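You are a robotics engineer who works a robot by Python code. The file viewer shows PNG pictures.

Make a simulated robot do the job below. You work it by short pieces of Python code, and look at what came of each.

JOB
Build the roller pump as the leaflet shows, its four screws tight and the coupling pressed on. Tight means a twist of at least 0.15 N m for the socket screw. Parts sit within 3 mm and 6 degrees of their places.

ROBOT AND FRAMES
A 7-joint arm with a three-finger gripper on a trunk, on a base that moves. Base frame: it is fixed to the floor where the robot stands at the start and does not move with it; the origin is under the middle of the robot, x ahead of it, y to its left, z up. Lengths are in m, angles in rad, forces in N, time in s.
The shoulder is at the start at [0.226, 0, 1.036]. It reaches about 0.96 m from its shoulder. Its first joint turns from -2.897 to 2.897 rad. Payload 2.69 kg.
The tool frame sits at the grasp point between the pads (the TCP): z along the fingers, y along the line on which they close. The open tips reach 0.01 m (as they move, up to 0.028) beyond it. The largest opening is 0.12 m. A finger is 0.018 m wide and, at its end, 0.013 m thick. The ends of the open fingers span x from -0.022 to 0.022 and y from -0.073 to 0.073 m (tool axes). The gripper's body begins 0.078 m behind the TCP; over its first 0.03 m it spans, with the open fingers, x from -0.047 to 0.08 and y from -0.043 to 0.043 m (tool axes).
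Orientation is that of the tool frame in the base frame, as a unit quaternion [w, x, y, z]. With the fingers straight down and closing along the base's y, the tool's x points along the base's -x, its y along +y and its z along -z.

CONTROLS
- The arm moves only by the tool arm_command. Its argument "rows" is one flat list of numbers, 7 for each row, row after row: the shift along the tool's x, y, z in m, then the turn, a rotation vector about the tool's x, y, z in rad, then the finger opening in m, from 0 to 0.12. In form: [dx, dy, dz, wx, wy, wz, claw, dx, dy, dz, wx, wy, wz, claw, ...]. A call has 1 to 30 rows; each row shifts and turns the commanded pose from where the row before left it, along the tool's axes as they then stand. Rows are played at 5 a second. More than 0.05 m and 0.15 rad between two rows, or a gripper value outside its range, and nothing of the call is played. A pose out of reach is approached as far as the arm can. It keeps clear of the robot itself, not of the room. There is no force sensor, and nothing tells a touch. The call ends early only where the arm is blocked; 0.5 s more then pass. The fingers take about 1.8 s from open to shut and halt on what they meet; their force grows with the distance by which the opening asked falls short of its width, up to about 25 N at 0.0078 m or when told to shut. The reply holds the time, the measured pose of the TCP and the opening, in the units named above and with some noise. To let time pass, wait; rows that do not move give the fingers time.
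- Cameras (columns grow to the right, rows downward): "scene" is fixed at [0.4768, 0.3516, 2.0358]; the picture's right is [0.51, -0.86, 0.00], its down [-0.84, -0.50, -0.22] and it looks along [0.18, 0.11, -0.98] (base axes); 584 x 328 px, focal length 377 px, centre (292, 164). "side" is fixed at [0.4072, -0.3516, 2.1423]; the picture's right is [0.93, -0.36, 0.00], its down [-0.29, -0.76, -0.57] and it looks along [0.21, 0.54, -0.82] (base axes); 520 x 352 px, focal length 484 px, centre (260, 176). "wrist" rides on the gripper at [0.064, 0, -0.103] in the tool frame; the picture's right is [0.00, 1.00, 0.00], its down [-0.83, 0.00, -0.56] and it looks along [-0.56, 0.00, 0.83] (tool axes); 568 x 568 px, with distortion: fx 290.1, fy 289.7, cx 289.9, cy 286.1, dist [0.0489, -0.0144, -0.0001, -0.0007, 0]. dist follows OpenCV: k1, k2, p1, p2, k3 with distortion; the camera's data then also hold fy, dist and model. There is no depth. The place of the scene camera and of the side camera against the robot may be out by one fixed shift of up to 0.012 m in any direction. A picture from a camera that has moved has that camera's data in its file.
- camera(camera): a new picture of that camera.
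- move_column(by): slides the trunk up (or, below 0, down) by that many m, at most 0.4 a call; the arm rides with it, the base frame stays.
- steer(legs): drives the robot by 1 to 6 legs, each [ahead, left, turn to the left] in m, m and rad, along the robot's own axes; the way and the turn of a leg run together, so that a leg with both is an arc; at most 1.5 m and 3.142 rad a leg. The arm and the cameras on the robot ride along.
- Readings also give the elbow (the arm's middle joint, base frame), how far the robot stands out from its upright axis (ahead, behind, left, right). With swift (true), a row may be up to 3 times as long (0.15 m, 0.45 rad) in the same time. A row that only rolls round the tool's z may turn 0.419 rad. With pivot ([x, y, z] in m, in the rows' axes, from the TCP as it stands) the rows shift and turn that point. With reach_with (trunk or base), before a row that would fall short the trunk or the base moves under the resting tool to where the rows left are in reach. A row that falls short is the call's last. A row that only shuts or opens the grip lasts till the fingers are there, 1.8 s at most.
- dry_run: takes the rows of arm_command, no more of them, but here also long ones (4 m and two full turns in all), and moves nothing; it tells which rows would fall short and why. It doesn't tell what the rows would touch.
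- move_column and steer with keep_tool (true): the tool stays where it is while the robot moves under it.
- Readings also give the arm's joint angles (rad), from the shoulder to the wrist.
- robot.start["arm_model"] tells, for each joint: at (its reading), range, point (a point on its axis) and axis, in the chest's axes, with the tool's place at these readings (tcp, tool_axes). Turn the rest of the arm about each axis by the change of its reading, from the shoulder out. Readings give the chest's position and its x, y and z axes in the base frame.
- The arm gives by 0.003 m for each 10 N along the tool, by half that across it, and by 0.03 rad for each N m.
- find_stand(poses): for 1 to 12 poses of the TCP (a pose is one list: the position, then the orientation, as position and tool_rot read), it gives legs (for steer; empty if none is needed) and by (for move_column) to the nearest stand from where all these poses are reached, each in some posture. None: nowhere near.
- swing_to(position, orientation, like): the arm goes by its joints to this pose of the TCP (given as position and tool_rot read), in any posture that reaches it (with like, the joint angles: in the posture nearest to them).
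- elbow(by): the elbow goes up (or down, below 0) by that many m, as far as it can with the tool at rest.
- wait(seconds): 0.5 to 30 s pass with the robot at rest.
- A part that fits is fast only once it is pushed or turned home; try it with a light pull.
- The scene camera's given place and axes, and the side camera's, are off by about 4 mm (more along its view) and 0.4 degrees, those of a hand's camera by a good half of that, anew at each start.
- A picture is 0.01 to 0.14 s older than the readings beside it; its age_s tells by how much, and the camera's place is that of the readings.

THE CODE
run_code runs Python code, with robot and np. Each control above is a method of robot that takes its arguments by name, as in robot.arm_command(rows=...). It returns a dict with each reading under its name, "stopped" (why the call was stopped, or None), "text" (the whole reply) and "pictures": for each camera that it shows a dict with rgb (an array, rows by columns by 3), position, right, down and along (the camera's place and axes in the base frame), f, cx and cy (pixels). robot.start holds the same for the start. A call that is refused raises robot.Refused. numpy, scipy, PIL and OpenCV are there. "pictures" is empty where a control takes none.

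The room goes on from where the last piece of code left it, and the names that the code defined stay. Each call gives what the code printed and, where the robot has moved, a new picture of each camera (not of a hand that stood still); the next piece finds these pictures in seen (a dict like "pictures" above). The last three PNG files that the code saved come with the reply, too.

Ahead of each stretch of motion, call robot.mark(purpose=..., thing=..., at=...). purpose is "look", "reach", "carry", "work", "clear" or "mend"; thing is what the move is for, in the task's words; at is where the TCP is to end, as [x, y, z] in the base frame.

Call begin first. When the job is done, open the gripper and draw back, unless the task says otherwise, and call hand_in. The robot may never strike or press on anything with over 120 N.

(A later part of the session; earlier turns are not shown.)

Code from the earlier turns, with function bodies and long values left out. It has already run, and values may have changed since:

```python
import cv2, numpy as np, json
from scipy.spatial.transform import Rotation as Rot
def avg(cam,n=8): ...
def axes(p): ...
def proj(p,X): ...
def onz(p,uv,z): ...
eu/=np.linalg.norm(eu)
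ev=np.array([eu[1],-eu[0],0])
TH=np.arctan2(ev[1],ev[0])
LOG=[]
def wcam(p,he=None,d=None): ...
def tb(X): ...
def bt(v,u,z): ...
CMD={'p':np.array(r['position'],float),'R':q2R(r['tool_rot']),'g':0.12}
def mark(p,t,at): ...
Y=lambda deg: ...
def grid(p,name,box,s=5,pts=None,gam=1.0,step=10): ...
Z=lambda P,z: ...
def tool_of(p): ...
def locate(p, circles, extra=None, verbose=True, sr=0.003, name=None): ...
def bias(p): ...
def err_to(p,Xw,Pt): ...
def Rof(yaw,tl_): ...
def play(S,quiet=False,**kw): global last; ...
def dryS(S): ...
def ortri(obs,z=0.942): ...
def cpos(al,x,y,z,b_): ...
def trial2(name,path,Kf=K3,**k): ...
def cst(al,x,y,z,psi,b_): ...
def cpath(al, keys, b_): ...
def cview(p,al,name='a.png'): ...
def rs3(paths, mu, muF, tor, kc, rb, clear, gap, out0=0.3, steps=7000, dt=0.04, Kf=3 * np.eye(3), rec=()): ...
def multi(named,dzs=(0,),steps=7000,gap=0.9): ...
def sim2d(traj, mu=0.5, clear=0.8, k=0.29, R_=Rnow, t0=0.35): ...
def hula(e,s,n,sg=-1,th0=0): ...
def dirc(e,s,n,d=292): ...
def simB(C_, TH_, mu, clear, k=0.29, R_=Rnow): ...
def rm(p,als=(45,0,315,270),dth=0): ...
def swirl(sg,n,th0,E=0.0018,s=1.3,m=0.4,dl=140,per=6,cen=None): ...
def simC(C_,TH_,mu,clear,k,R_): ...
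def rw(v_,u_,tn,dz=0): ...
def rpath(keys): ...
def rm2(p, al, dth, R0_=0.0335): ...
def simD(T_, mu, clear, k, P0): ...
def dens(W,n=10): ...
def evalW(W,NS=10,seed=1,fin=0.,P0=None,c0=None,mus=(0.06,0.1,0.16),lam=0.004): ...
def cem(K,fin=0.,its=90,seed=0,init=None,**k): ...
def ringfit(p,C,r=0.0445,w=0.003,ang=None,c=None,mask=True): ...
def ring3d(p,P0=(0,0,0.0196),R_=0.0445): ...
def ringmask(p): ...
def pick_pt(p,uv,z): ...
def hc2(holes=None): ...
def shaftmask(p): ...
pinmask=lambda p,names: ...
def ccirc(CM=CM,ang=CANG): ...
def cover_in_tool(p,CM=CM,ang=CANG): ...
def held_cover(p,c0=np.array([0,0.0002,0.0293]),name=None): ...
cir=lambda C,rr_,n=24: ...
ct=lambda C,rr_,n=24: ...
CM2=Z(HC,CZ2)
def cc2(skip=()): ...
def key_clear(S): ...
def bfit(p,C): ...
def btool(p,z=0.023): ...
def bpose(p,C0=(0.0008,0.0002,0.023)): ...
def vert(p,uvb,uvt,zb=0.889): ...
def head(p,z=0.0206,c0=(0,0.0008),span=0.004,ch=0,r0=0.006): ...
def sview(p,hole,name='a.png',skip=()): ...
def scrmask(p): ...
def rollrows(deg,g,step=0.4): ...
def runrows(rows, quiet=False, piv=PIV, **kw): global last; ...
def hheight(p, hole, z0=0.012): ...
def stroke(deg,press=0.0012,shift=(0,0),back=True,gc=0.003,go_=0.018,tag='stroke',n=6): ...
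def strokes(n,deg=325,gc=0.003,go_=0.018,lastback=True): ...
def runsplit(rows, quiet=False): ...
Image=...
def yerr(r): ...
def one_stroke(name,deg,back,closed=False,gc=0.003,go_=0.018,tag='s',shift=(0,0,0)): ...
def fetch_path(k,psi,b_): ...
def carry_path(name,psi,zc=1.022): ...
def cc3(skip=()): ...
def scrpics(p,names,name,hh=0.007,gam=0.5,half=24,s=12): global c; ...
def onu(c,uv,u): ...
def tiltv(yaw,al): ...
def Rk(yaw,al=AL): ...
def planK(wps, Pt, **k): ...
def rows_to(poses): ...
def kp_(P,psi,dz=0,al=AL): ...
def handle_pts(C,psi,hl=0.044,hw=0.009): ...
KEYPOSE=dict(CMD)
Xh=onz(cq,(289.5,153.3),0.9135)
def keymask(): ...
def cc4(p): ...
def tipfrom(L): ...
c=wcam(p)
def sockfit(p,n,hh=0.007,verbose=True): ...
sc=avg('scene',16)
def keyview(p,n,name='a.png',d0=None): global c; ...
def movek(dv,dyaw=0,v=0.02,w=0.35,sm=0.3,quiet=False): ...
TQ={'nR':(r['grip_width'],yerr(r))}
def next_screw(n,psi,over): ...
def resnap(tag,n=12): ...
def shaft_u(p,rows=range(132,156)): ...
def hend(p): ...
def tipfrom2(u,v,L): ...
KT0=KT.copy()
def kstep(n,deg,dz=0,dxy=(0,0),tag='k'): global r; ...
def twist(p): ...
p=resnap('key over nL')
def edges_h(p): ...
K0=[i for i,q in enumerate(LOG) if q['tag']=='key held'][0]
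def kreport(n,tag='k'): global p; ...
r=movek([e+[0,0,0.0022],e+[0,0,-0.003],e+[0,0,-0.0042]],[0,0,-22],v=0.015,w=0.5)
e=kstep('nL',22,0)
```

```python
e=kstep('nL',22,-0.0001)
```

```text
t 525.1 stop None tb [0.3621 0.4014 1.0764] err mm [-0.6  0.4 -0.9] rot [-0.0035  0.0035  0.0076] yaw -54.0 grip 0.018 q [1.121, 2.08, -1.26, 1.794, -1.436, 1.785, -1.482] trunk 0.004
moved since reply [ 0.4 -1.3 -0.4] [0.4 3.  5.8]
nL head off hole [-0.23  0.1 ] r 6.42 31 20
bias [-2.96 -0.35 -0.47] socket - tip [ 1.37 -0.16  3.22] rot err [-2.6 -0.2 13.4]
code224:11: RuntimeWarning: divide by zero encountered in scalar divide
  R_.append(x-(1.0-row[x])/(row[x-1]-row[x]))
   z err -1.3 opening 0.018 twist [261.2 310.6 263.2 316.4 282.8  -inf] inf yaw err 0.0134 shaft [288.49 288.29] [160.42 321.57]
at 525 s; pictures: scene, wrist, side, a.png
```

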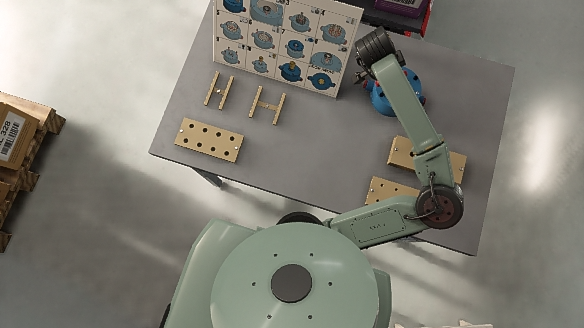

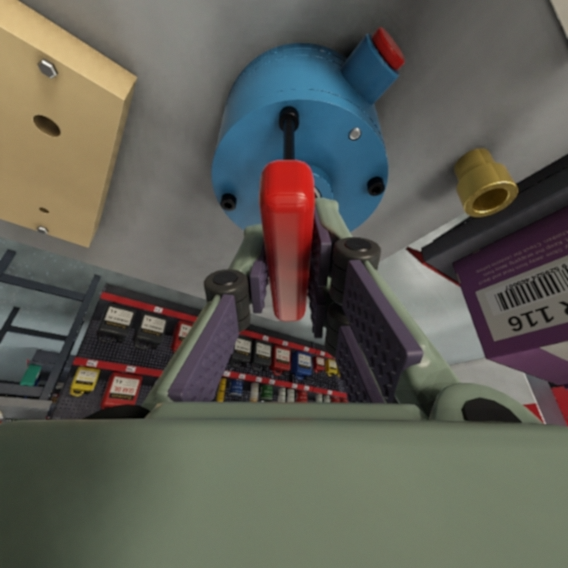

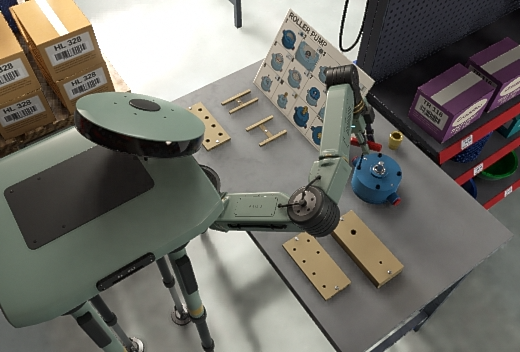

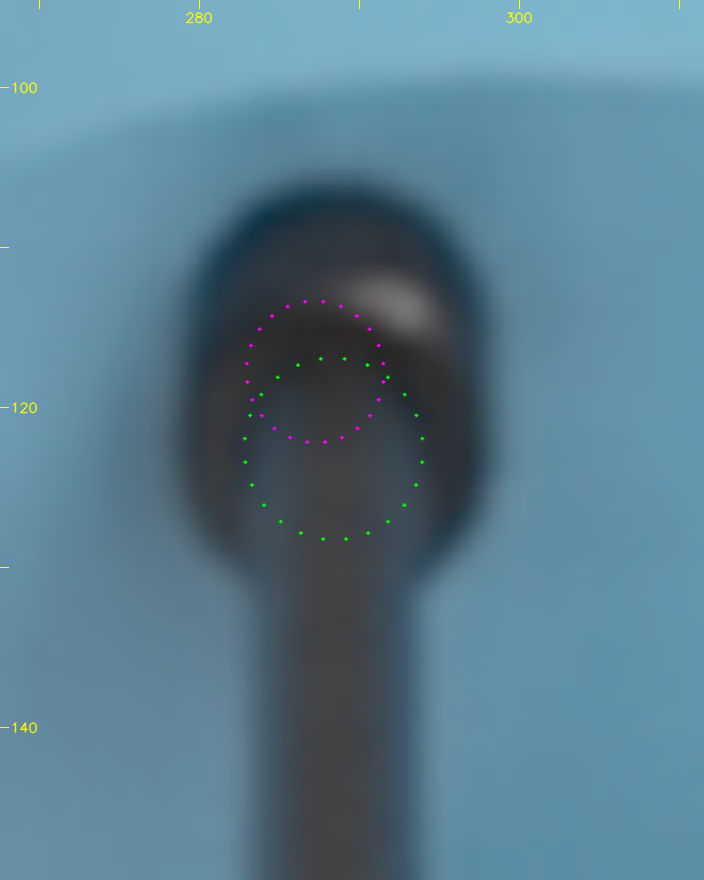

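```python
TQ['nL']=(r['grip_width'],yerr(r));BK=np.array([-0.0018,-0.0018,-0.0012])
S=next_screw('fR',6,True)
mark('reach','screw 2 (hex key into its socket)',S[-1][:3]-[0,0,0.007]);r=play(S);p=resnap('key over fR');print(edges_h(p),shaft_u(p),hend(p),Rot.from_matrix(p['R']@CMD['R'].T).as_rotvec());e=keyview(p,'fR')
```

```text
14 [(0.06, 0.96), (0.06, 0.965), (0.057, 0.977), (0.051, 0.995), (0.04, 1.009), (0.026, 1.015), (0.01, 1.015), (0.006, 1.015), (0.022, 1.015), (0.037, 1.011), (0.051, 0.996), (0.058, 0.978), (0.06, 0.97), (0.06, 0.967)]
14 every row is in reach
t 528.1 stop None tb [0.4443 0.3153 1.0858] err mm [-0.7 -1.   0.6] rot [ 0.0012 -0.0008 -0.004 ] yaw 6.0 grip 0.0178 q [1.169, 1.819, -1.129, 1.48, -1.475, 1.606, -2.85] trunk 0.004
moved since reply [-1.4 -0.8 -1.6] [-3.6  2.7  5.9]
(array([264.4, 316. , 266.2, 317.3, 264.1, 306. ]), 1.93) [287.51 286.72] [155.24 317.02] [-0.0024  0.0019  0.002 ]
fR head off hole [0.45 1.23] r 6.11 31 20
bias [-4.51  0.59  0.73] socket - tip [ 2.56  0.37 -5.97] rot err [-13.2  -5.2   1.9]
at 528 s; pictures: scene, wrist, side, a.png
```

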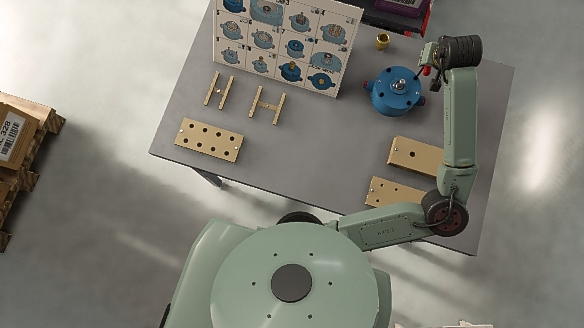

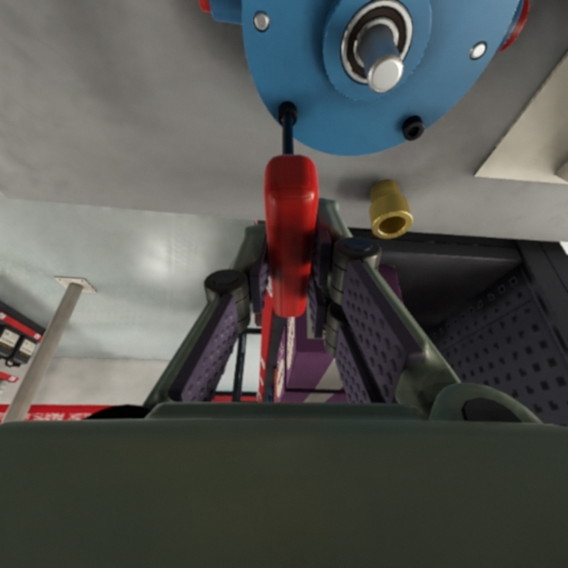

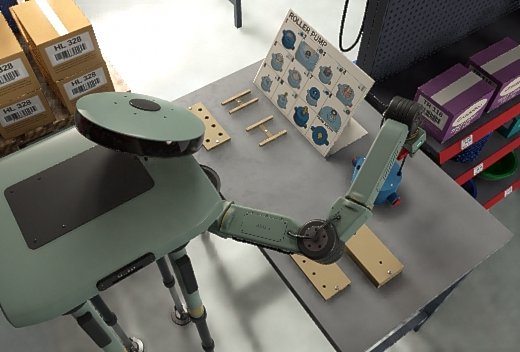

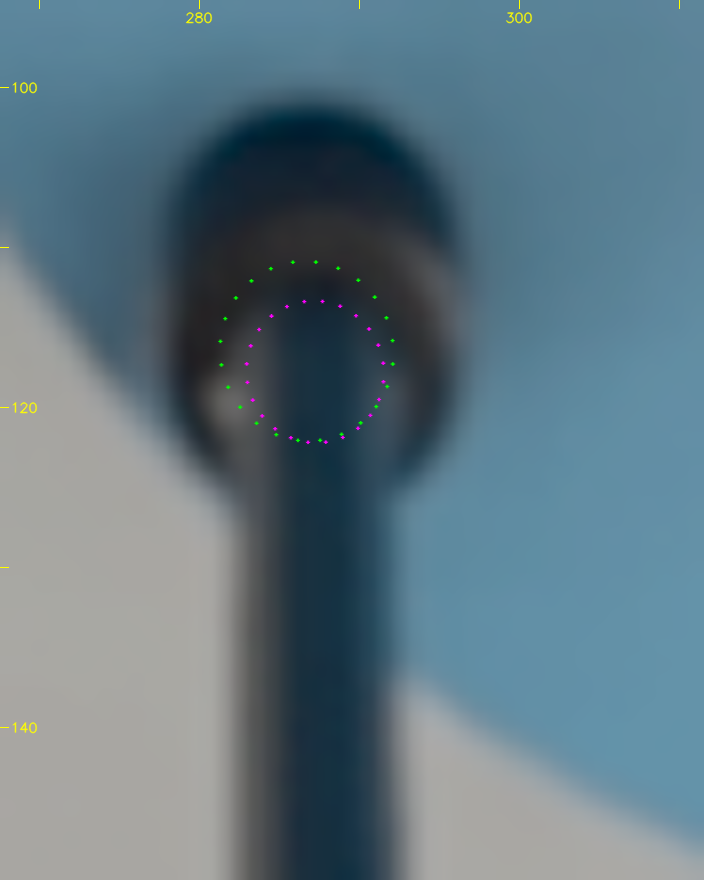

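```python
sc2=avg('scene',16)
g1=cv2.resize(sc['rgb'][55:125,355:435].astype(np.float32),None,fx=6,fy=6,interpolation=cv2.INTER_CUBIC);g2=cv2.resize(sc2['rgb'][55:125,355:435].astype(np.float32),None,fx=6,fy=6,interpolation=cv2.INTER_CUBIC)
for nm,(x0,y0,x1,y1) in {'left port':(30,130,120,220),'front':(110,260,260,390),'top':(130,50,270,150)}.items():
    m=cv2.matchTemplate(g2,g1[y0:y1,x0:x1],cv2.TM_CCOEFF_NORMED);_,mx,_,loc=cv2.minMaxLoc(m);print(nm,(loc[0]-x0)/6,(loc[1]-y0)/6,round(mx,3))
Image.fromarray(np.hstack([g1,g2]).clip(0,255).astype(np.uint8)).save('b.png')
KT=tipfrom2(286.9,116.0,0.1117)
def cc4(p):
    t_,R_=tool_of(p);cp=wcam(p)['position'];az=np.degrees(np.arctan2((cp-CM2)@eu,(cp-CM2)@ev))
    return [(CM2,0.0697,0.003,0,(-1,0,1),az+np.arange(70,291,2.)),(CM2,0.0697,0.003,0,None,az+np.arange(-68,69,2.))]
def keyview(p,n,name='a.png',d0=None):
    global c
    p['d']=(np.r_[-0.002,-0.0002,0.0005,0,0,0] if d0 is None else d0).copy()
    locate(p,cc4(p),shaftmask(p)+keymask()+scrmask(p),verbose=False,sr=0.001);C_=sockfit(p,n);e=err_to(p,C_,KT);t_,R_=tool_of(p)
    print('bias',np.round(bias(p)*1e3,2),'socket - tip',np.round(e*1e3,2),'rot err',np.round(Rot.from_matrix(R_@CMD['R'].T).as_rotvec()*1e3,1))
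    c=wcam(p);Tw=t_+R_@KT
    grid(p,name,(268,95,312,150),16,[cir(C_,0.0035),cir(Tw,0.0027)],gam=0.55);return e
e=keyview(p,'fR')
```

```text
left port 0.0 0.0 0.995
front 0.0 0.0 0.998
top 0.0 0.0 0.997
fR head off hole [0.59 1.01] r 6.21 31 20
bias [-2.91 -0.82 -0.69] socket - tip [ 1.74  0.48 -2.31] rot err [-2.4  1.9  2. ]
at 528 s; pictures: b.png, a.png
```

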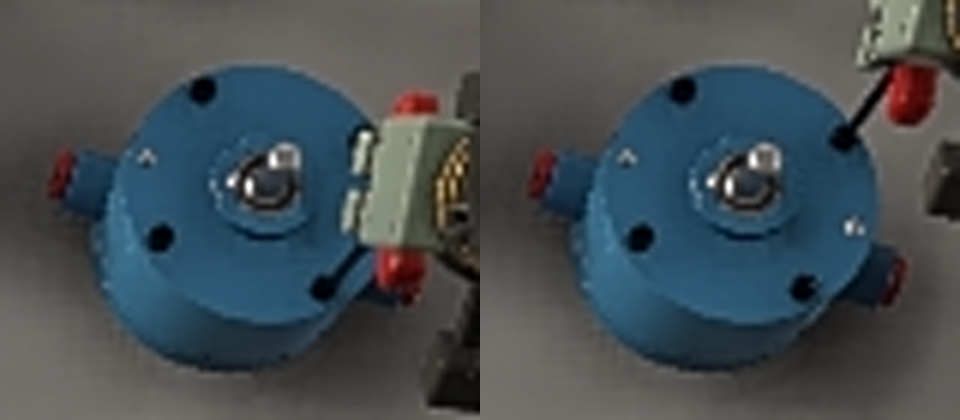

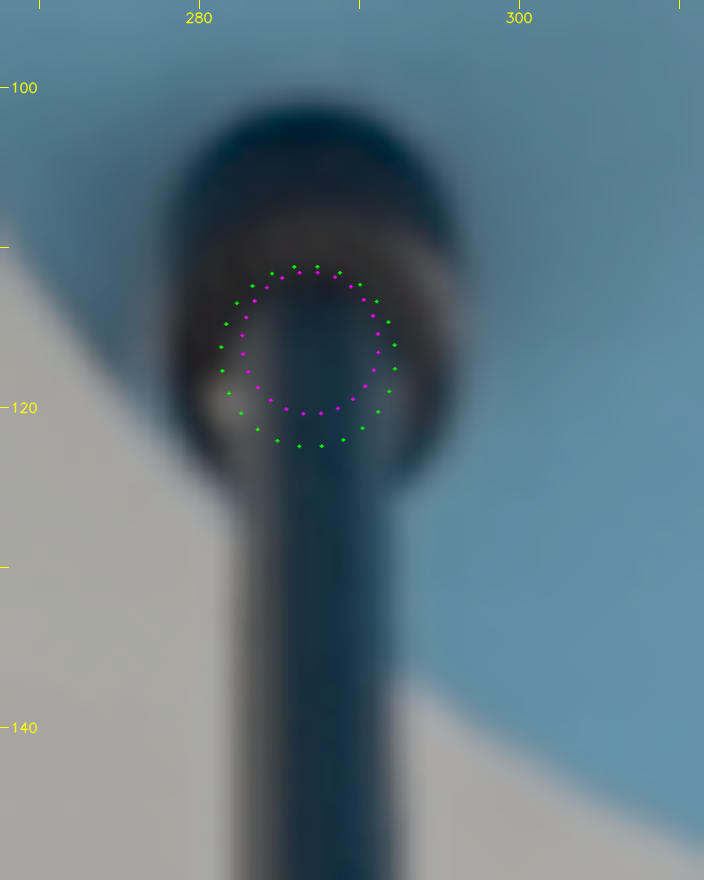

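```python
e=np.array([0.0015,0.0004,-0.0023])
mark('work','screw 2 (tighten with hex key)',CMD['p']+e-[0,0,0.004])
r=movek([e+[0,0,0.0018],e+[0,0,-0.0028],e+[0,0,-0.004]],[0,0,-22],v=0.012,w=0.5);e=kreport('fR')
```

```text
t 530.0 stop None tb [0.4471 0.317  1.0783] err mm [-0.6  0.3 -0.6] rot [ 0.001  -0.0032 -0.0004] yaw -16.0 grip 0.0178 q [1.152, 1.881, -1.203, 1.529, -1.557, 1.609, -2.426] trunk 0.004
moved since reply [-0.8 -2.8  1. ] [0.1 0.6 5.8]
fR head off hole [0.55 0.91] r 6.24 31 20
bias [-3.25 -1.44 -0.03] socket - tip [0.   0.19 3.32] rot err [ 1.  -2.6  5.3]
   z err 0.3 opening 0.0178 twist [264.4 315.4 266.2 317.5 273.8 305. ] 0.2 yaw err 0.0053 shaft [287.56 287.06] [156.95 316.93]
at 530 s; pictures: scene, wrist, side, a.png
```

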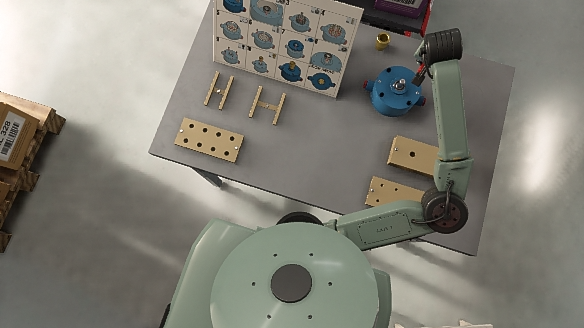

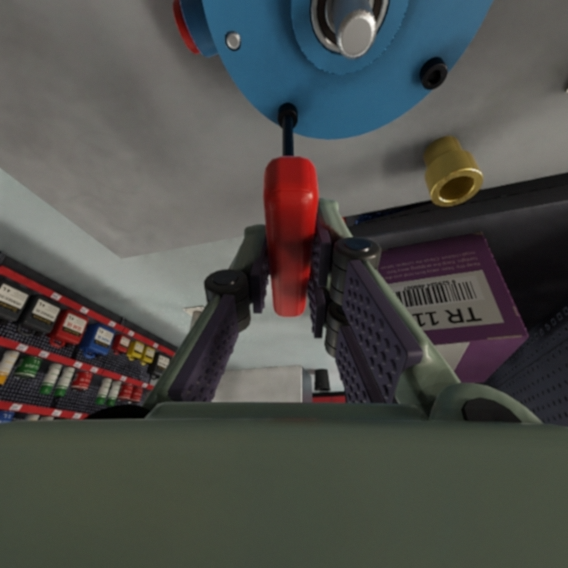

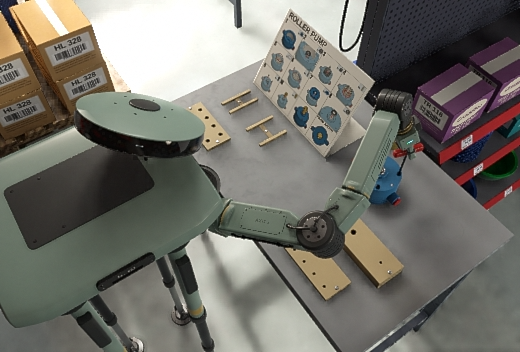

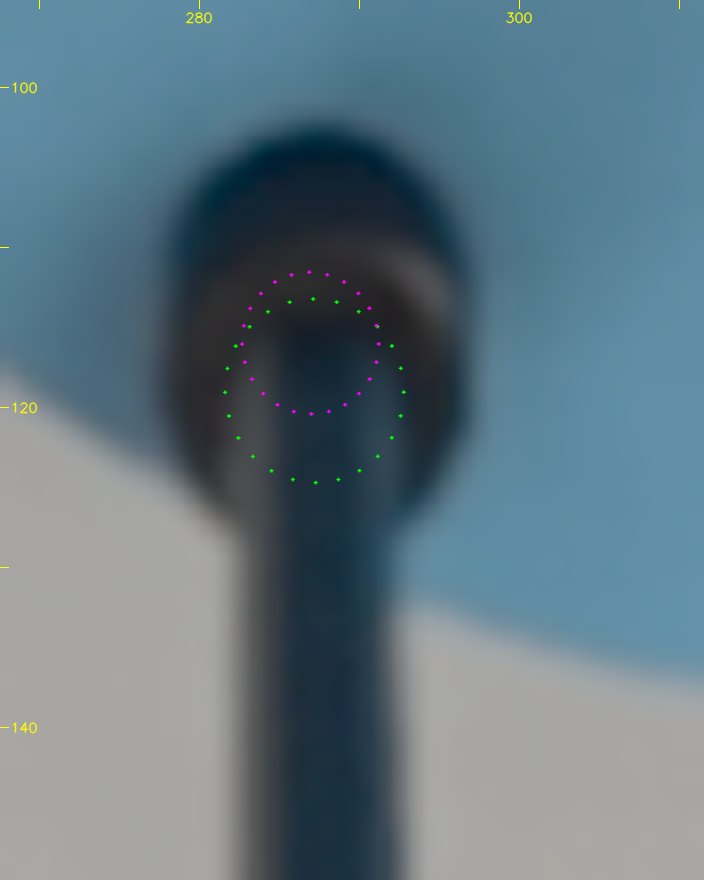

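```python
e=kstep('fR',20,-0.0003)
```

```text
t 531.4 stop None tb [0.4467 0.3153 1.0795] err mm [-1.4 -1.7  0.9] rot [-0.0031 -0.001   0.0031] yaw -36.0 grip 0.0181 q [1.093, 1.95, -1.279, 1.499, -1.597, 1.674, -2.072] trunk 0.004
moved since reply [ 0.6 -0.5 -1.1] [-2.1  1.7  3.3]
fR head off hole [0.53 0.81] r 6.31 31 20
bias [-2.82 -1.41  0.15] socket - tip [-0.08  0.79  3.43] rot err [-5.1  0.7  6.3]
   z err -0.2 opening 0.0181 twist [261.4 311.9 264.5 316.6 281.9 302.1] -1.6 yaw err 0.0063 shaft [288.01 287.88] [156.74 316.9 ]
at 531 s; pictures: scene, wrist, side, a.png
```

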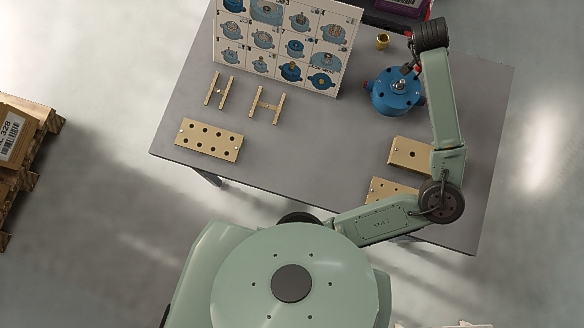

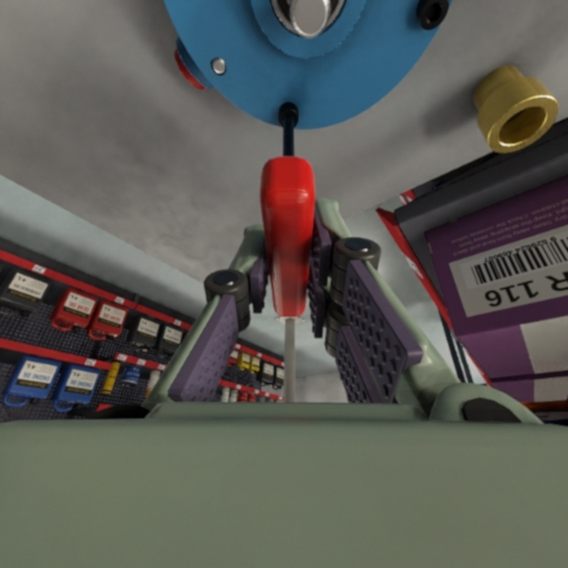

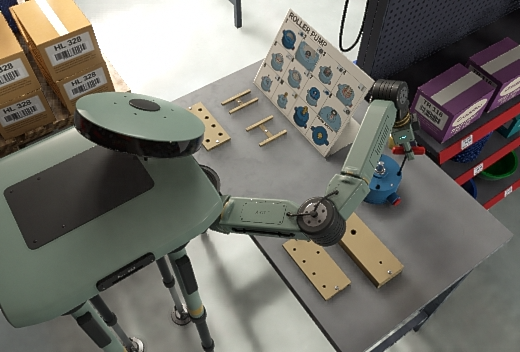

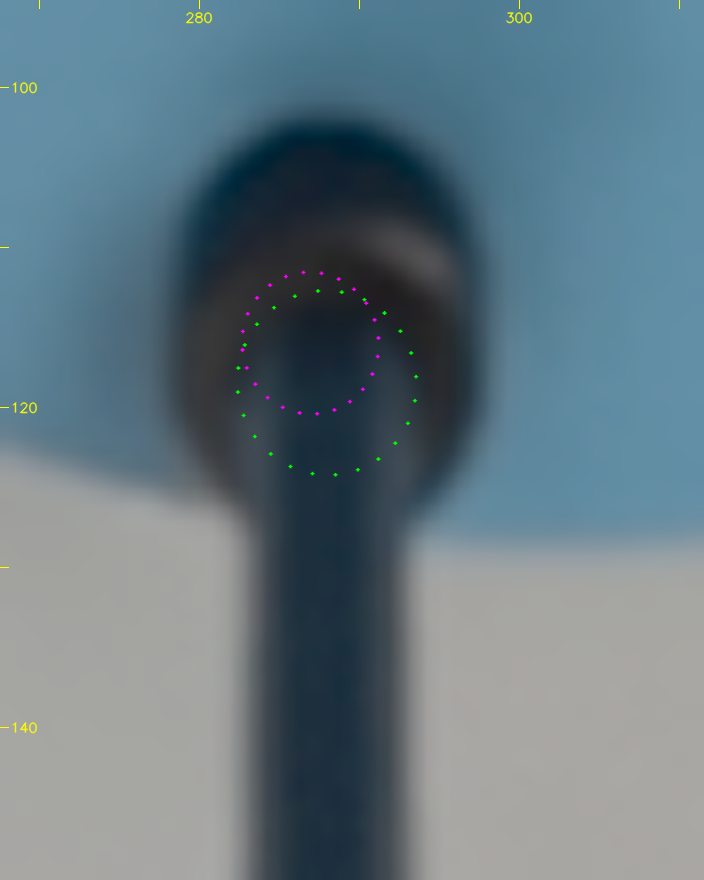

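```python
e=kstep('fR',9,-0.0001)
```

```text
t 532.5 stop None tb [0.4467 0.3155 1.0796] err mm [-1.8 -1.5  1.1] rot [-0.0001 -0.0017  0.0028] yaw -45.0 grip 0.0181 q [1.056, 1.976, -1.314, 1.471, -1.604, 1.714, -1.922] trunk 0.004
moved since reply [-1.  -0.2 -1.8] [-3.   4.2  4.7]
fR head off hole [0.52 0.74] r 6.34 31 20
bias [-3.18 -1.15  0.43] socket - tip [0.51 0.21 3.26] rot err [-3.   2.6  7.5]
   z err -0.7 opening 0.0181 twist [260.7 310.9 263.9 316.4 293.3 300.2] -3.64 yaw err 0.0075 shaft [287.73 287.74] [156.   317.04]
at 532 s; pictures: scene, wrist, side, a.png
```

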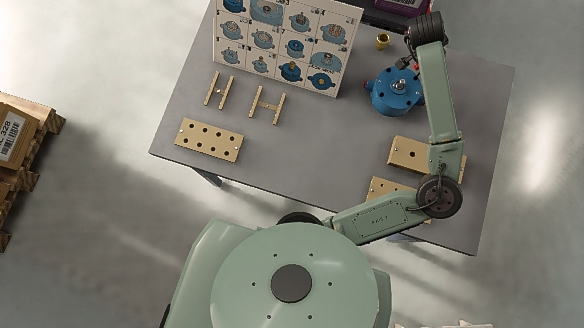

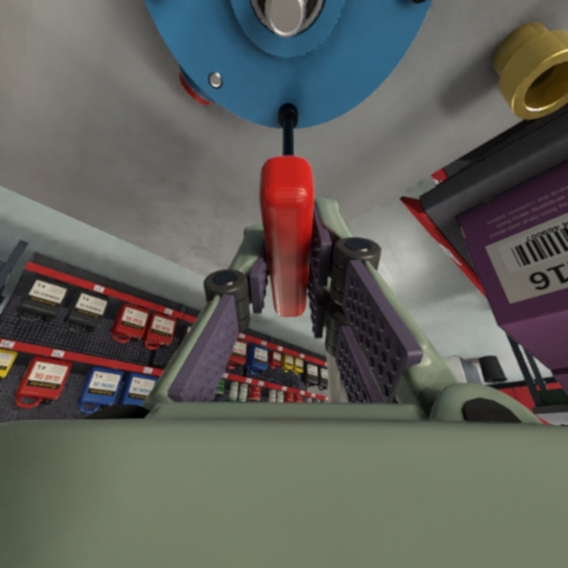

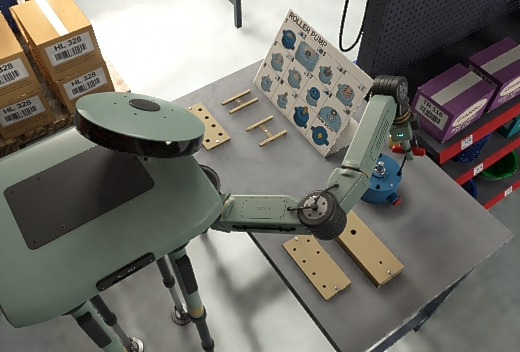

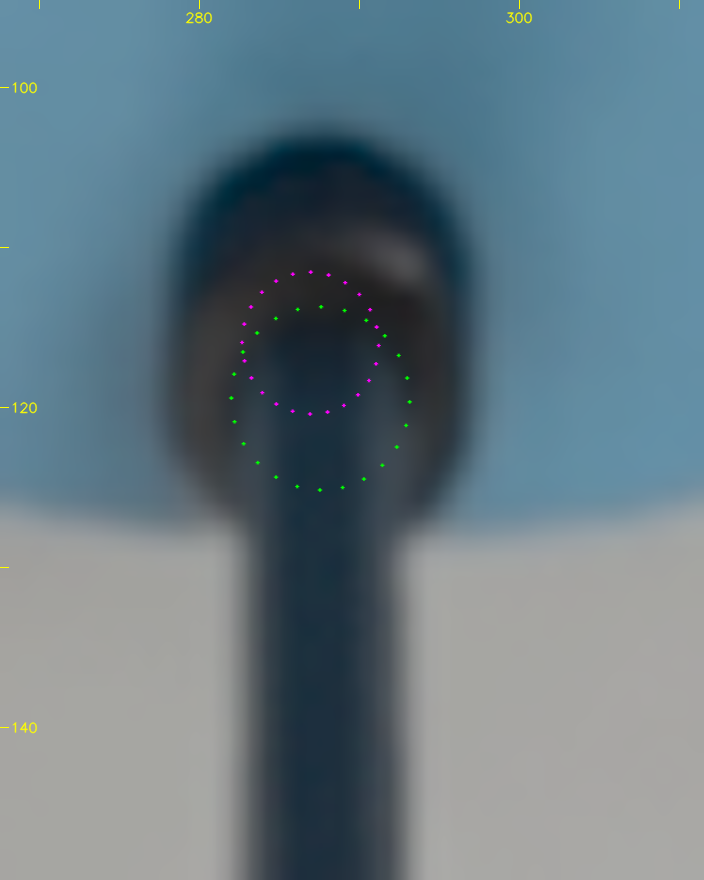

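```python
e=kstep('fR',22,-0.0001)
ims=[cv2.resize(q['rgb'][150:345,240:345],None,fx=3,fy=3,interpolation=cv2.INTER_CUBIC) for q in (LOG[-4],LOG[-3],LOG[-2],LOG[-1])]
Image.fromarray(np.hstack(ims)).save('b.png')
```

```text
t 533.9 stop None tb [0.4467 0.3154 1.0796] err mm [-2.8 -1.4  1.2] rot [-0.0022 -0.0004  0.0095] yaw -67.0 grip 0.0189 q [0.949, 2.007, -1.391, 1.363, -1.621, 1.836, -1.59] trunk 0.004
moved since reply [-0.7 -0.6 -0.8] [-0.9  0.7  5.6]
fR head off hole [0.45 0.63] r 6.41 31 20
bias [-3.92 -0.68  0.76] socket - tip [ 0.88 -0.36  3.03] rot err [-3.   0.3 15.1]
code224:9: RuntimeWarning: divide by zero encountered in scalar divide
  L_.append(x+(1.0-row[x])/(row[x+1]-row[x]));x=290
numpy/_core/_methods.py:134: RuntimeWarning: invalid value encountered in reduce
  ret = umr_sum(arr, axis, dtype, out, keepdims, where=where)
   z err 0.4 opening 0.0189 twist [257.8 305.7 262.5 314.8   inf  -inf] nan yaw err 0.0151 shaft [287.75 287.89] [155.62 324.56]
at 534 s; pictures: scene, wrist, side, a.png, b.png
```

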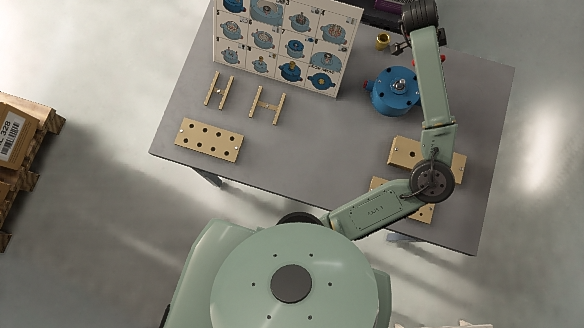

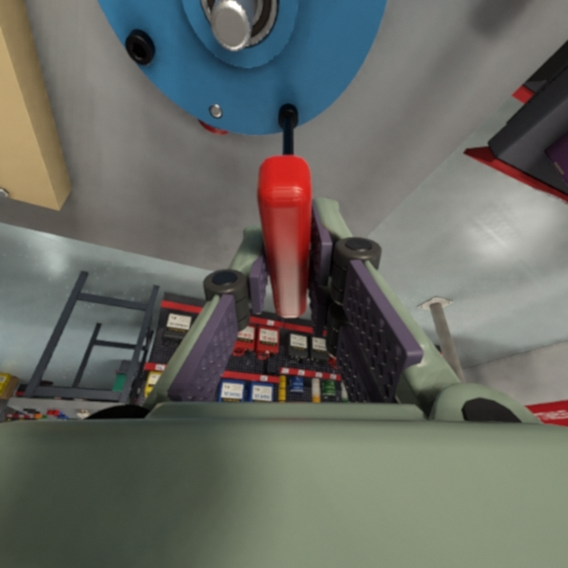

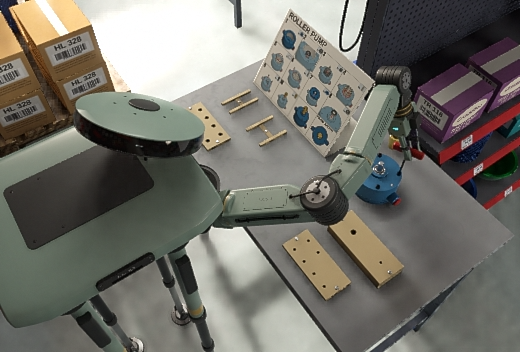

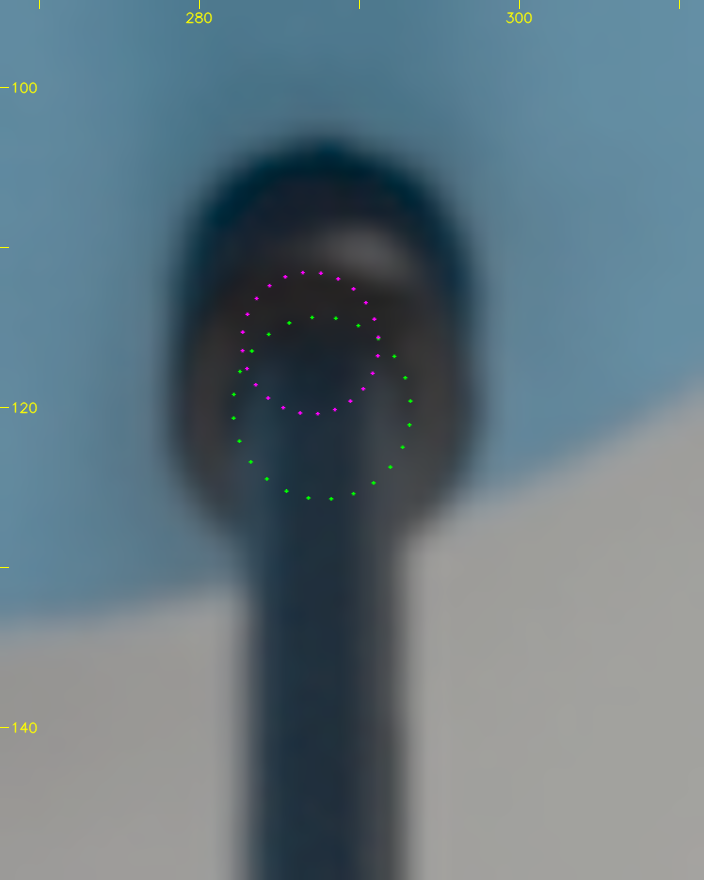

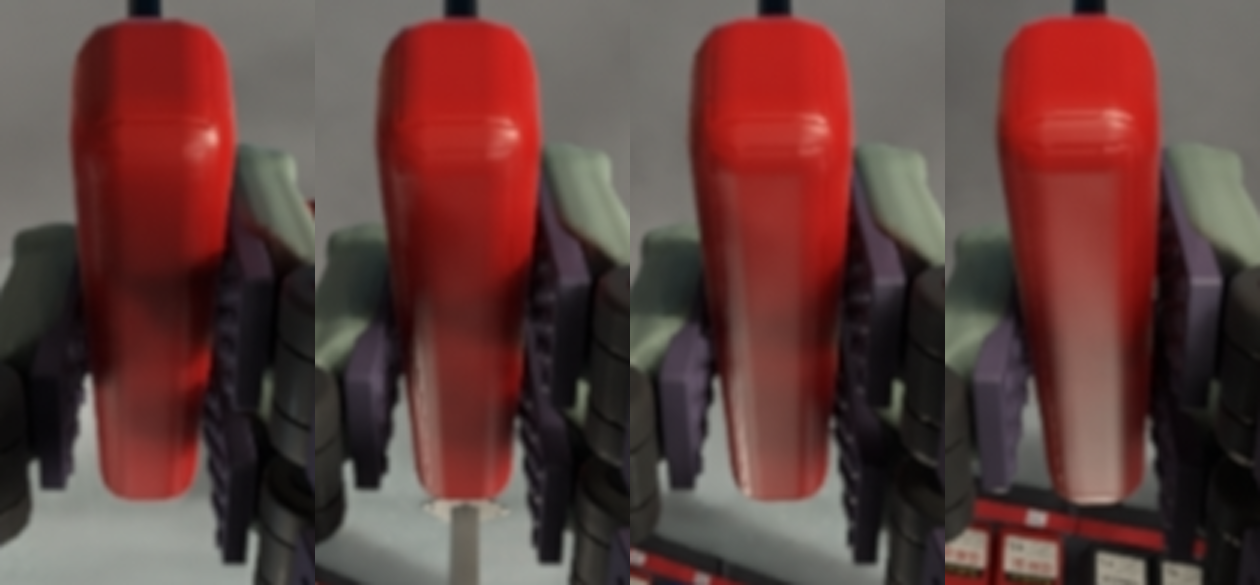

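```python
from scipy.ndimage import gaussian_filter1d as gf
def hedge(p,rws,x0,x1,sg,mode=0):
    im=p['rgb'].astype(float);f=im[...,0]-im[...,1] if mode==0 else -im[...,1];o=[]
    for y in rws:
        g=sg*gf(f[y],0.8,order=1)[x0:x1];k=int(np.argmax(g[1:-1]))+1;o.append(x0+k+0.5*(g[k-1]-g[k+1])/(g[k-1]-2*g[k]+g[k+1]))
    return np.median(o)
print('tag, near L R (R-G), near L R (G), far L R, centre near, centre far, twist deg, opening')
for q in LOG[K0+1:]:
    dv=int(round(hend(q)[0]-160.5));nr=range(180+dv,198+dv);fr=range(304+dv//2,313+dv//2)
    a_=[hedge(q,nr,252,275,1),hedge(q,nr,303,326,-1),hedge(q,nr,252,275,1,1),hedge(q,nr,303,326,-1,1),hedge(q,fr,266,281,1),hedge(q,fr,299,313,-1)]
    cn=(a_[0]+a_[1])/2;cf=(a_[4]+a_[5])/2;yw=np.degrees(np.arctan2(q['R'][0,1],q['R'][1,1])*-1-TH)
    print(q['tag'].ljust(13),int(round(yw)),np.round(a_,1),round(cn,2),round(cf,2),round(float(np.degrees(((cn-289.9)*0.094-(cf-289.9)*0.15)/290/0.078)),2),q['grip'])
```

```text
tag, near L R (R-G), near L R (G), far L R, centre near, centre far, twist deg, opening
key over nR   10 [263.1 318.2 264.4 319.  271.1 305. ] 290.65 288.09 0.87 0.0174
key low nR    10 [263.1 318.1 264.6 319.5 271.1 305.1] 290.62 288.08 0.86 0.0174
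key in nR     10 [263.2 318.3 264.7 317.5 271.3 305.2] 290.74 288.23 0.83 0.0174
k nR          -5 [263.7 318.4 264.1 316.5 272.  305. ] 291.04 288.54 0.79 0.0174
k nR          -19 [260.  314.9 260.6 312.9 273.  305.7] 287.43 289.34 -0.37 0.0186
key over fL   12 [263.6 318.2 264.2 316.8 271.7 305.2] 290.91 288.42 0.8 0.0176
key over fL2  12 [263.6 318.3 264.3 316.8 271.6 305.2] 290.92 288.4 0.81 0.0176
key low fL    12 [263.5 318.2 264.9 316.7 271.7 305.2] 290.82 288.41 0.79 0.0176
k fL          2 [262.8 317.6 263.4 315.6 271.8 305.3] 290.22 288.56 0.59 0.018
k fL          -4 [261.7 316.7 262.3 314.4 272.1 305.5] 289.2 288.83 0.24 0.018
k fL          -18 [260.4 315.  260.8 313.1 272.9 305.3] 287.71 289.09 -0.22 0.018
key over nL   12 [263.2 317.9 264.3 316.5 271.8 305.9] 290.55 288.87 0.55 0.018
k nL          -10 [263.3 318.3 260.9 316.7 272.4 305.2] 290.79 288.82 0.62 0.018
k nL          -32 [263.7 318.3 259.8 316.8 272.2 304.7] 290.98 288.45 0.81 0.0175
k nL          -53 [259.5 313.7 260.2 312.7 273.1 305.2] 286.64 289.19 -0.51 0.018
key over fR   6 [263.5 317.7 264.3 316.3 268.4 305.6] 290.61 286.99 1.28 0.0178
k fR          -16 [263.  317.1 263.8 316.  273.  304.9] 290.07 288.99 0.39 0.0178
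k fR          -36 [260.2 314.  260.4 313.  273.2 305.2] 287.09 289.21 -0.4 0.0181
k fR          -45 [264.  313.1 259.6 312.4 273.3 305.3] 288.54 289.33 -0.11 0.0181
k fR          -66 [258.6 310.7 257.6 310.1 274.  306. ] 284.63 289.99 -1.29 0.0189
at 534 s; pictures: none, as the robot has not moved
```

```python
TP=KEYPOSE['p']+KEYPOSE['R']@KT0;print(tb(TP))
T0=CMD['p']+CMD['R']@KT;T1=TP+[0,0,0.043];y0=CMD['yaw']+np.radians(9);dy=Y(-8)-y0;d=Z(T1-T0,0)
W=[(T0+[0,0,0.0004],y0,None,0.001),(T0+[0,0,0.014],y0,None,0.05),(Z(T0+0.15*d,0.985),y0+0.2*dy,None,0.15),(Z(T0+0.55*d,0.975),y0+0.6*dy,None,0.2),(T1+[0,0,0.015],Y(-8),None,0.2),(T1,None,None,0.05)]
S=planK(W,KT,v=0.2,w=0.6,sm=0.4);TT=np.array([s[:3]+Rof(s[3],s[5:7])@KT for s in S]);print(np.round(np.c_[tb(TT),np.degrees(S[:,3]-TH)],3));dryS(S)
```

```text
[0.2275 0.1376 0.881 ]
[[  0.448   0.314   0.96  -65.887]
 [  0.448   0.314   0.96  -62.764]
 [  0.448   0.314   0.962 -59.396]
 [  0.447   0.313   0.969 -57.511]
 [  0.436   0.304   0.977 -54.166]
 [  0.413   0.286   0.982 -48.05 ]
 [  0.386   0.264   0.982 -41.398]
 [  0.357   0.241   0.978 -34.735]
 [  0.327   0.217   0.973 -28.282]
 [  0.298   0.194   0.965 -22.199]
 [  0.269   0.171   0.954 -16.332]
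 [  0.243   0.15    0.944 -11.059]
 [  0.229   0.139   0.933  -8.344]
 [  0.227   0.138   0.926  -8.   ]
 [  0.227   0.138   0.924  -8.   ]]
15 every row is in reach
at 534 s; pictures: scene, wrist, side
```

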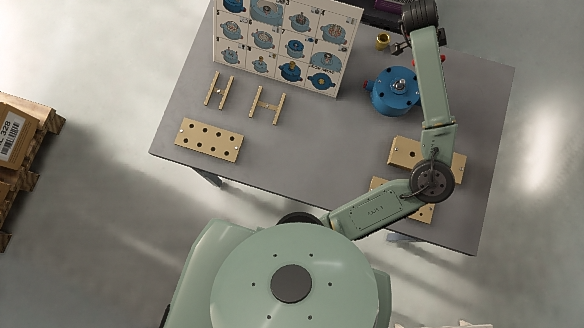

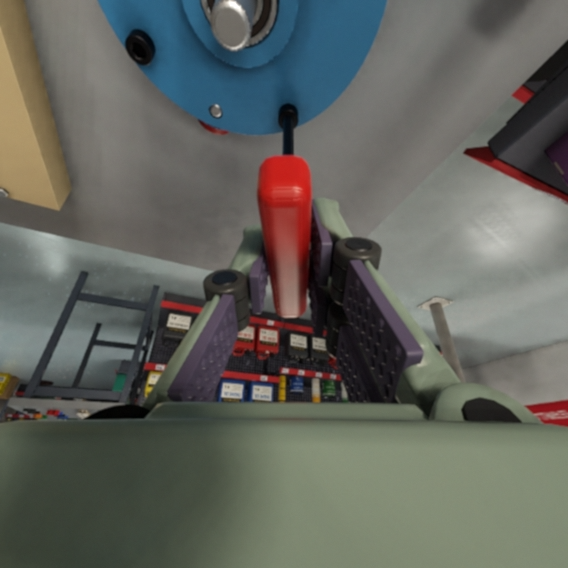

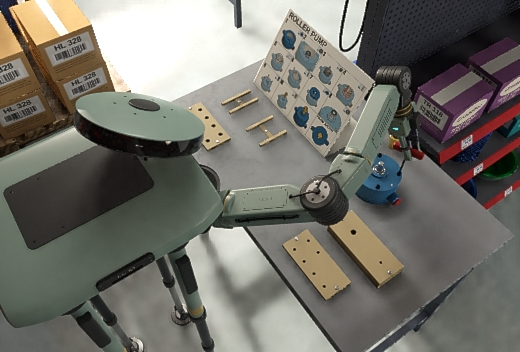

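```python
mark('carry','hex key (back into its block)',KEYPOSE['p']);r=play(S);p=resnap('key over block');print(hend(p));c=wcam(p);t_,R_=tool_of(p)
grid(p,'a.png',(268,90,312,145),16,[cir(Xh,0.004),cir(t_+R_@KT,0.0027)],gam=0.7);print(np.round(err_to(p,Xh,KT)*1e3,1))
```

```text
t 537.2 stop None tb [0.2263 0.1394 1.0426] err mm [-0.  -0.6 -0.4] rot [ 0.0019 -0.0016 -0.0047] yaw -8.0 grip 0.0181 q [1.803, 1.604, -0.995, 1.848, -1.47, 1.686, -2.913] trunk 0.004
moved since reply [-0.6  0.3 -1.2] [-2.9 -0.   4.3]
[157.25 317.38]
[ 1.1  2.1 -9. ]
at 537 s; pictures: scene, wrist, side, a.png
```

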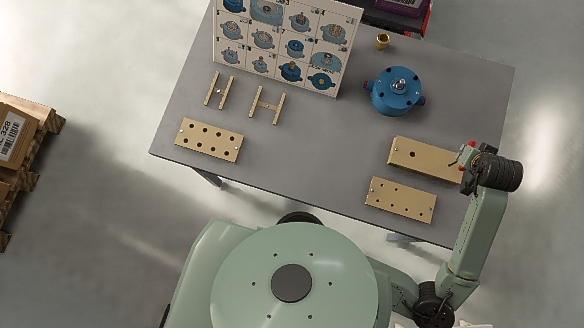

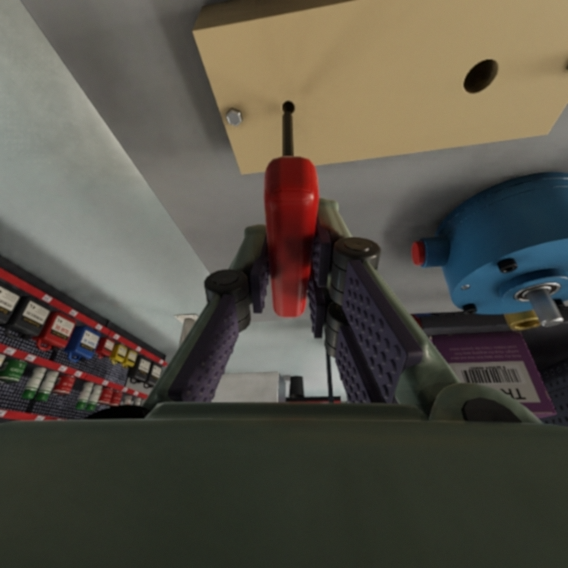

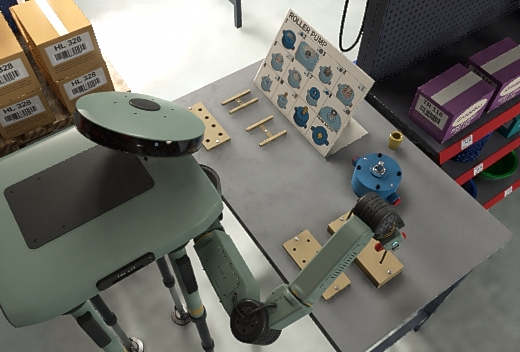

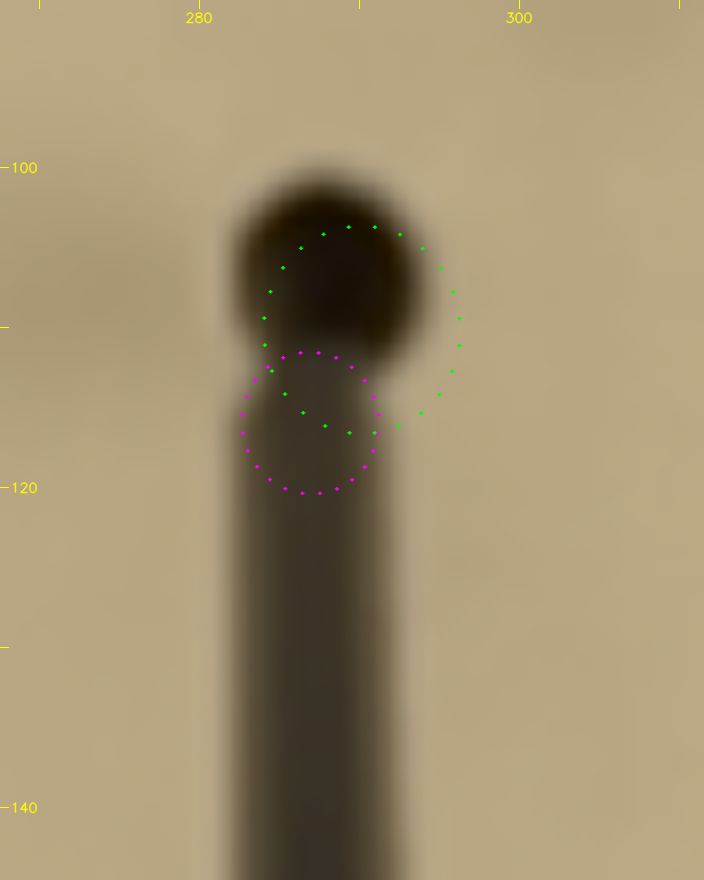

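```python
KT=tipfrom2(286.9,115.2,0.1113);e=err_to(p,onz(c,(288.0,107.0),0.914),KT);print(np.round(e*1e3,1))
dz=(TP[2]+0.0005)-(CMD['p']+CMD['R']@KT)[2];print(dz)
r=movek([Z(e,-0.004),Z(e,-0.016),Z(e,dz)],0,v=0.04);p=resnap('key down');print(hend(p));grid(p,'a.png',(240,120,340,200),9,gam=0.7)
```

```text
[-0.3  0.6 -8.9]
-0.04290114929776423
t 538.9 stop None tb [0.2254 0.14   0.9998] err mm [-0.8 -0.8 -0.3] rot [ 0.0019 -0.0016 -0.0047] yaw -8.0 grip 0.0181 q [1.836, 1.532, -1.056, 1.922, -1.531, 1.641, -2.909] trunk 0.004
moved since reply [-1.7 -0.5 -1.4] [-1.8 -0.   5.2]
[156.83 317.41]
at 539 s; pictures: scene, wrist, side, a.png
```

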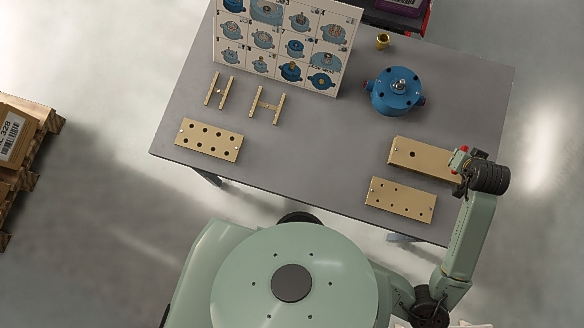

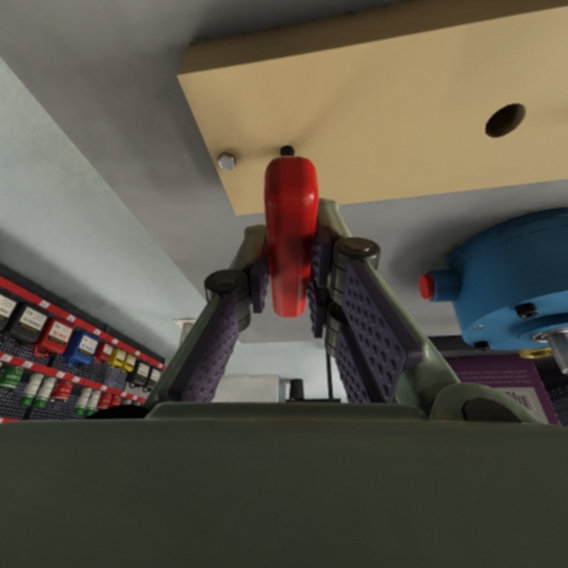

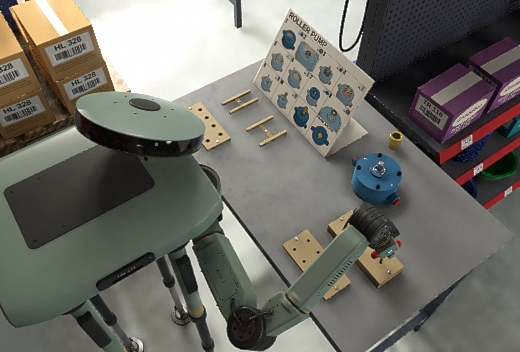

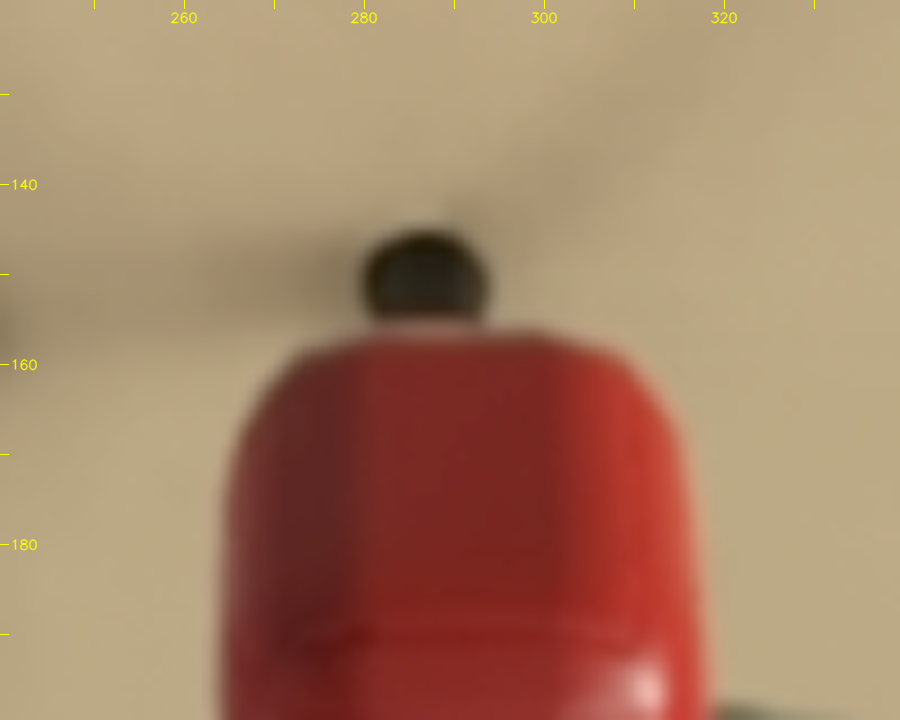

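```python
CP=bt(0.564,0.4405,0.92);ims=[];CV=[]
for i,q in enumerate(LOG):
    if i<160: continue
    c=wcam(q);X=(CP-c['position'])@axes(c)
    if X[2]>0.05:
        uv=proj(c,CP)
        if 30<uv[0]<540 and 40<uv[1]<380: print(i,q['tag'],np.round(uv),round(X[2],3),'d' in q);CV.append(i)
```

```text
169 s4 over [319. 339.] 0.263 True
170 s4 in [320. 354.] 0.249 True
171 s4 a end [258. 354.] 0.246 False
172 s4 a back [319. 356.] 0.247 True
173 s4 0 end [244. 352.] 0.244 False
174 s4 0 back [319. 356.] 0.247 True
175 s4 1 end [243. 353.] 0.244 False
176 s4 1 back [319. 357.] 0.247 True
177 s4 2 end [243. 352.] 0.244 False
178 s4 2 back [319. 357.] 0.248 True
179 s4 3 end [243. 352.] 0.244 False
180 s4 3 back [319. 356.] 0.247 True
181 key pre [532. 348.] 0.419 False
182 key held [532. 347.] 0.417 False
183 key over nR [355. 262.] 0.404 True
184 key low nR [356. 264.] 0.399 True
185 key in nR [355. 265.] 0.398 True
186 k nR [402. 254.] 0.37 True
187 k nR [453. 231.] 0.335 True
188 key over fL [307. 209.] 0.316 True
189 key over fL2 [307. 210.] 0.316 True
190 key low fL [303. 215.] 0.314 True
191 k fL [324. 213.] 0.31 True
192 k fL [336. 209.] 0.306 True
193 k fL [366. 196.] 0.292 True
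194 key over nL [286. 256.] 0.388 True
195 k nL [348. 251.] 0.372 True
196 k nL [414. 234.] 0.335 True
197 k nL [487. 189.] 0.282 True
198 key over fR [390. 217.] 0.324 True
199 k fR [453. 179.] 0.276 True
200 k fR [517. 116.] 0.226 True
203 key over block [524. 316.] 0.437 False
204 key down [535. 344.] 0.417 False
at 539 s; pictures: none, as the robot has not moved
```

```python
for i,nm in ((19,'a.png'),(61,'b.png')):
    im=LOG[i]['rgb'][::-1,::-1];Image.fromarray(cv2.resize(np.ascontiguousarray(im[160:]),None,fx=2.3,fy=2.3,interpolation=cv2.INTER_CUBIC)).save(nm)
```

```text
at 539 s; pictures: a.png, b.png
```

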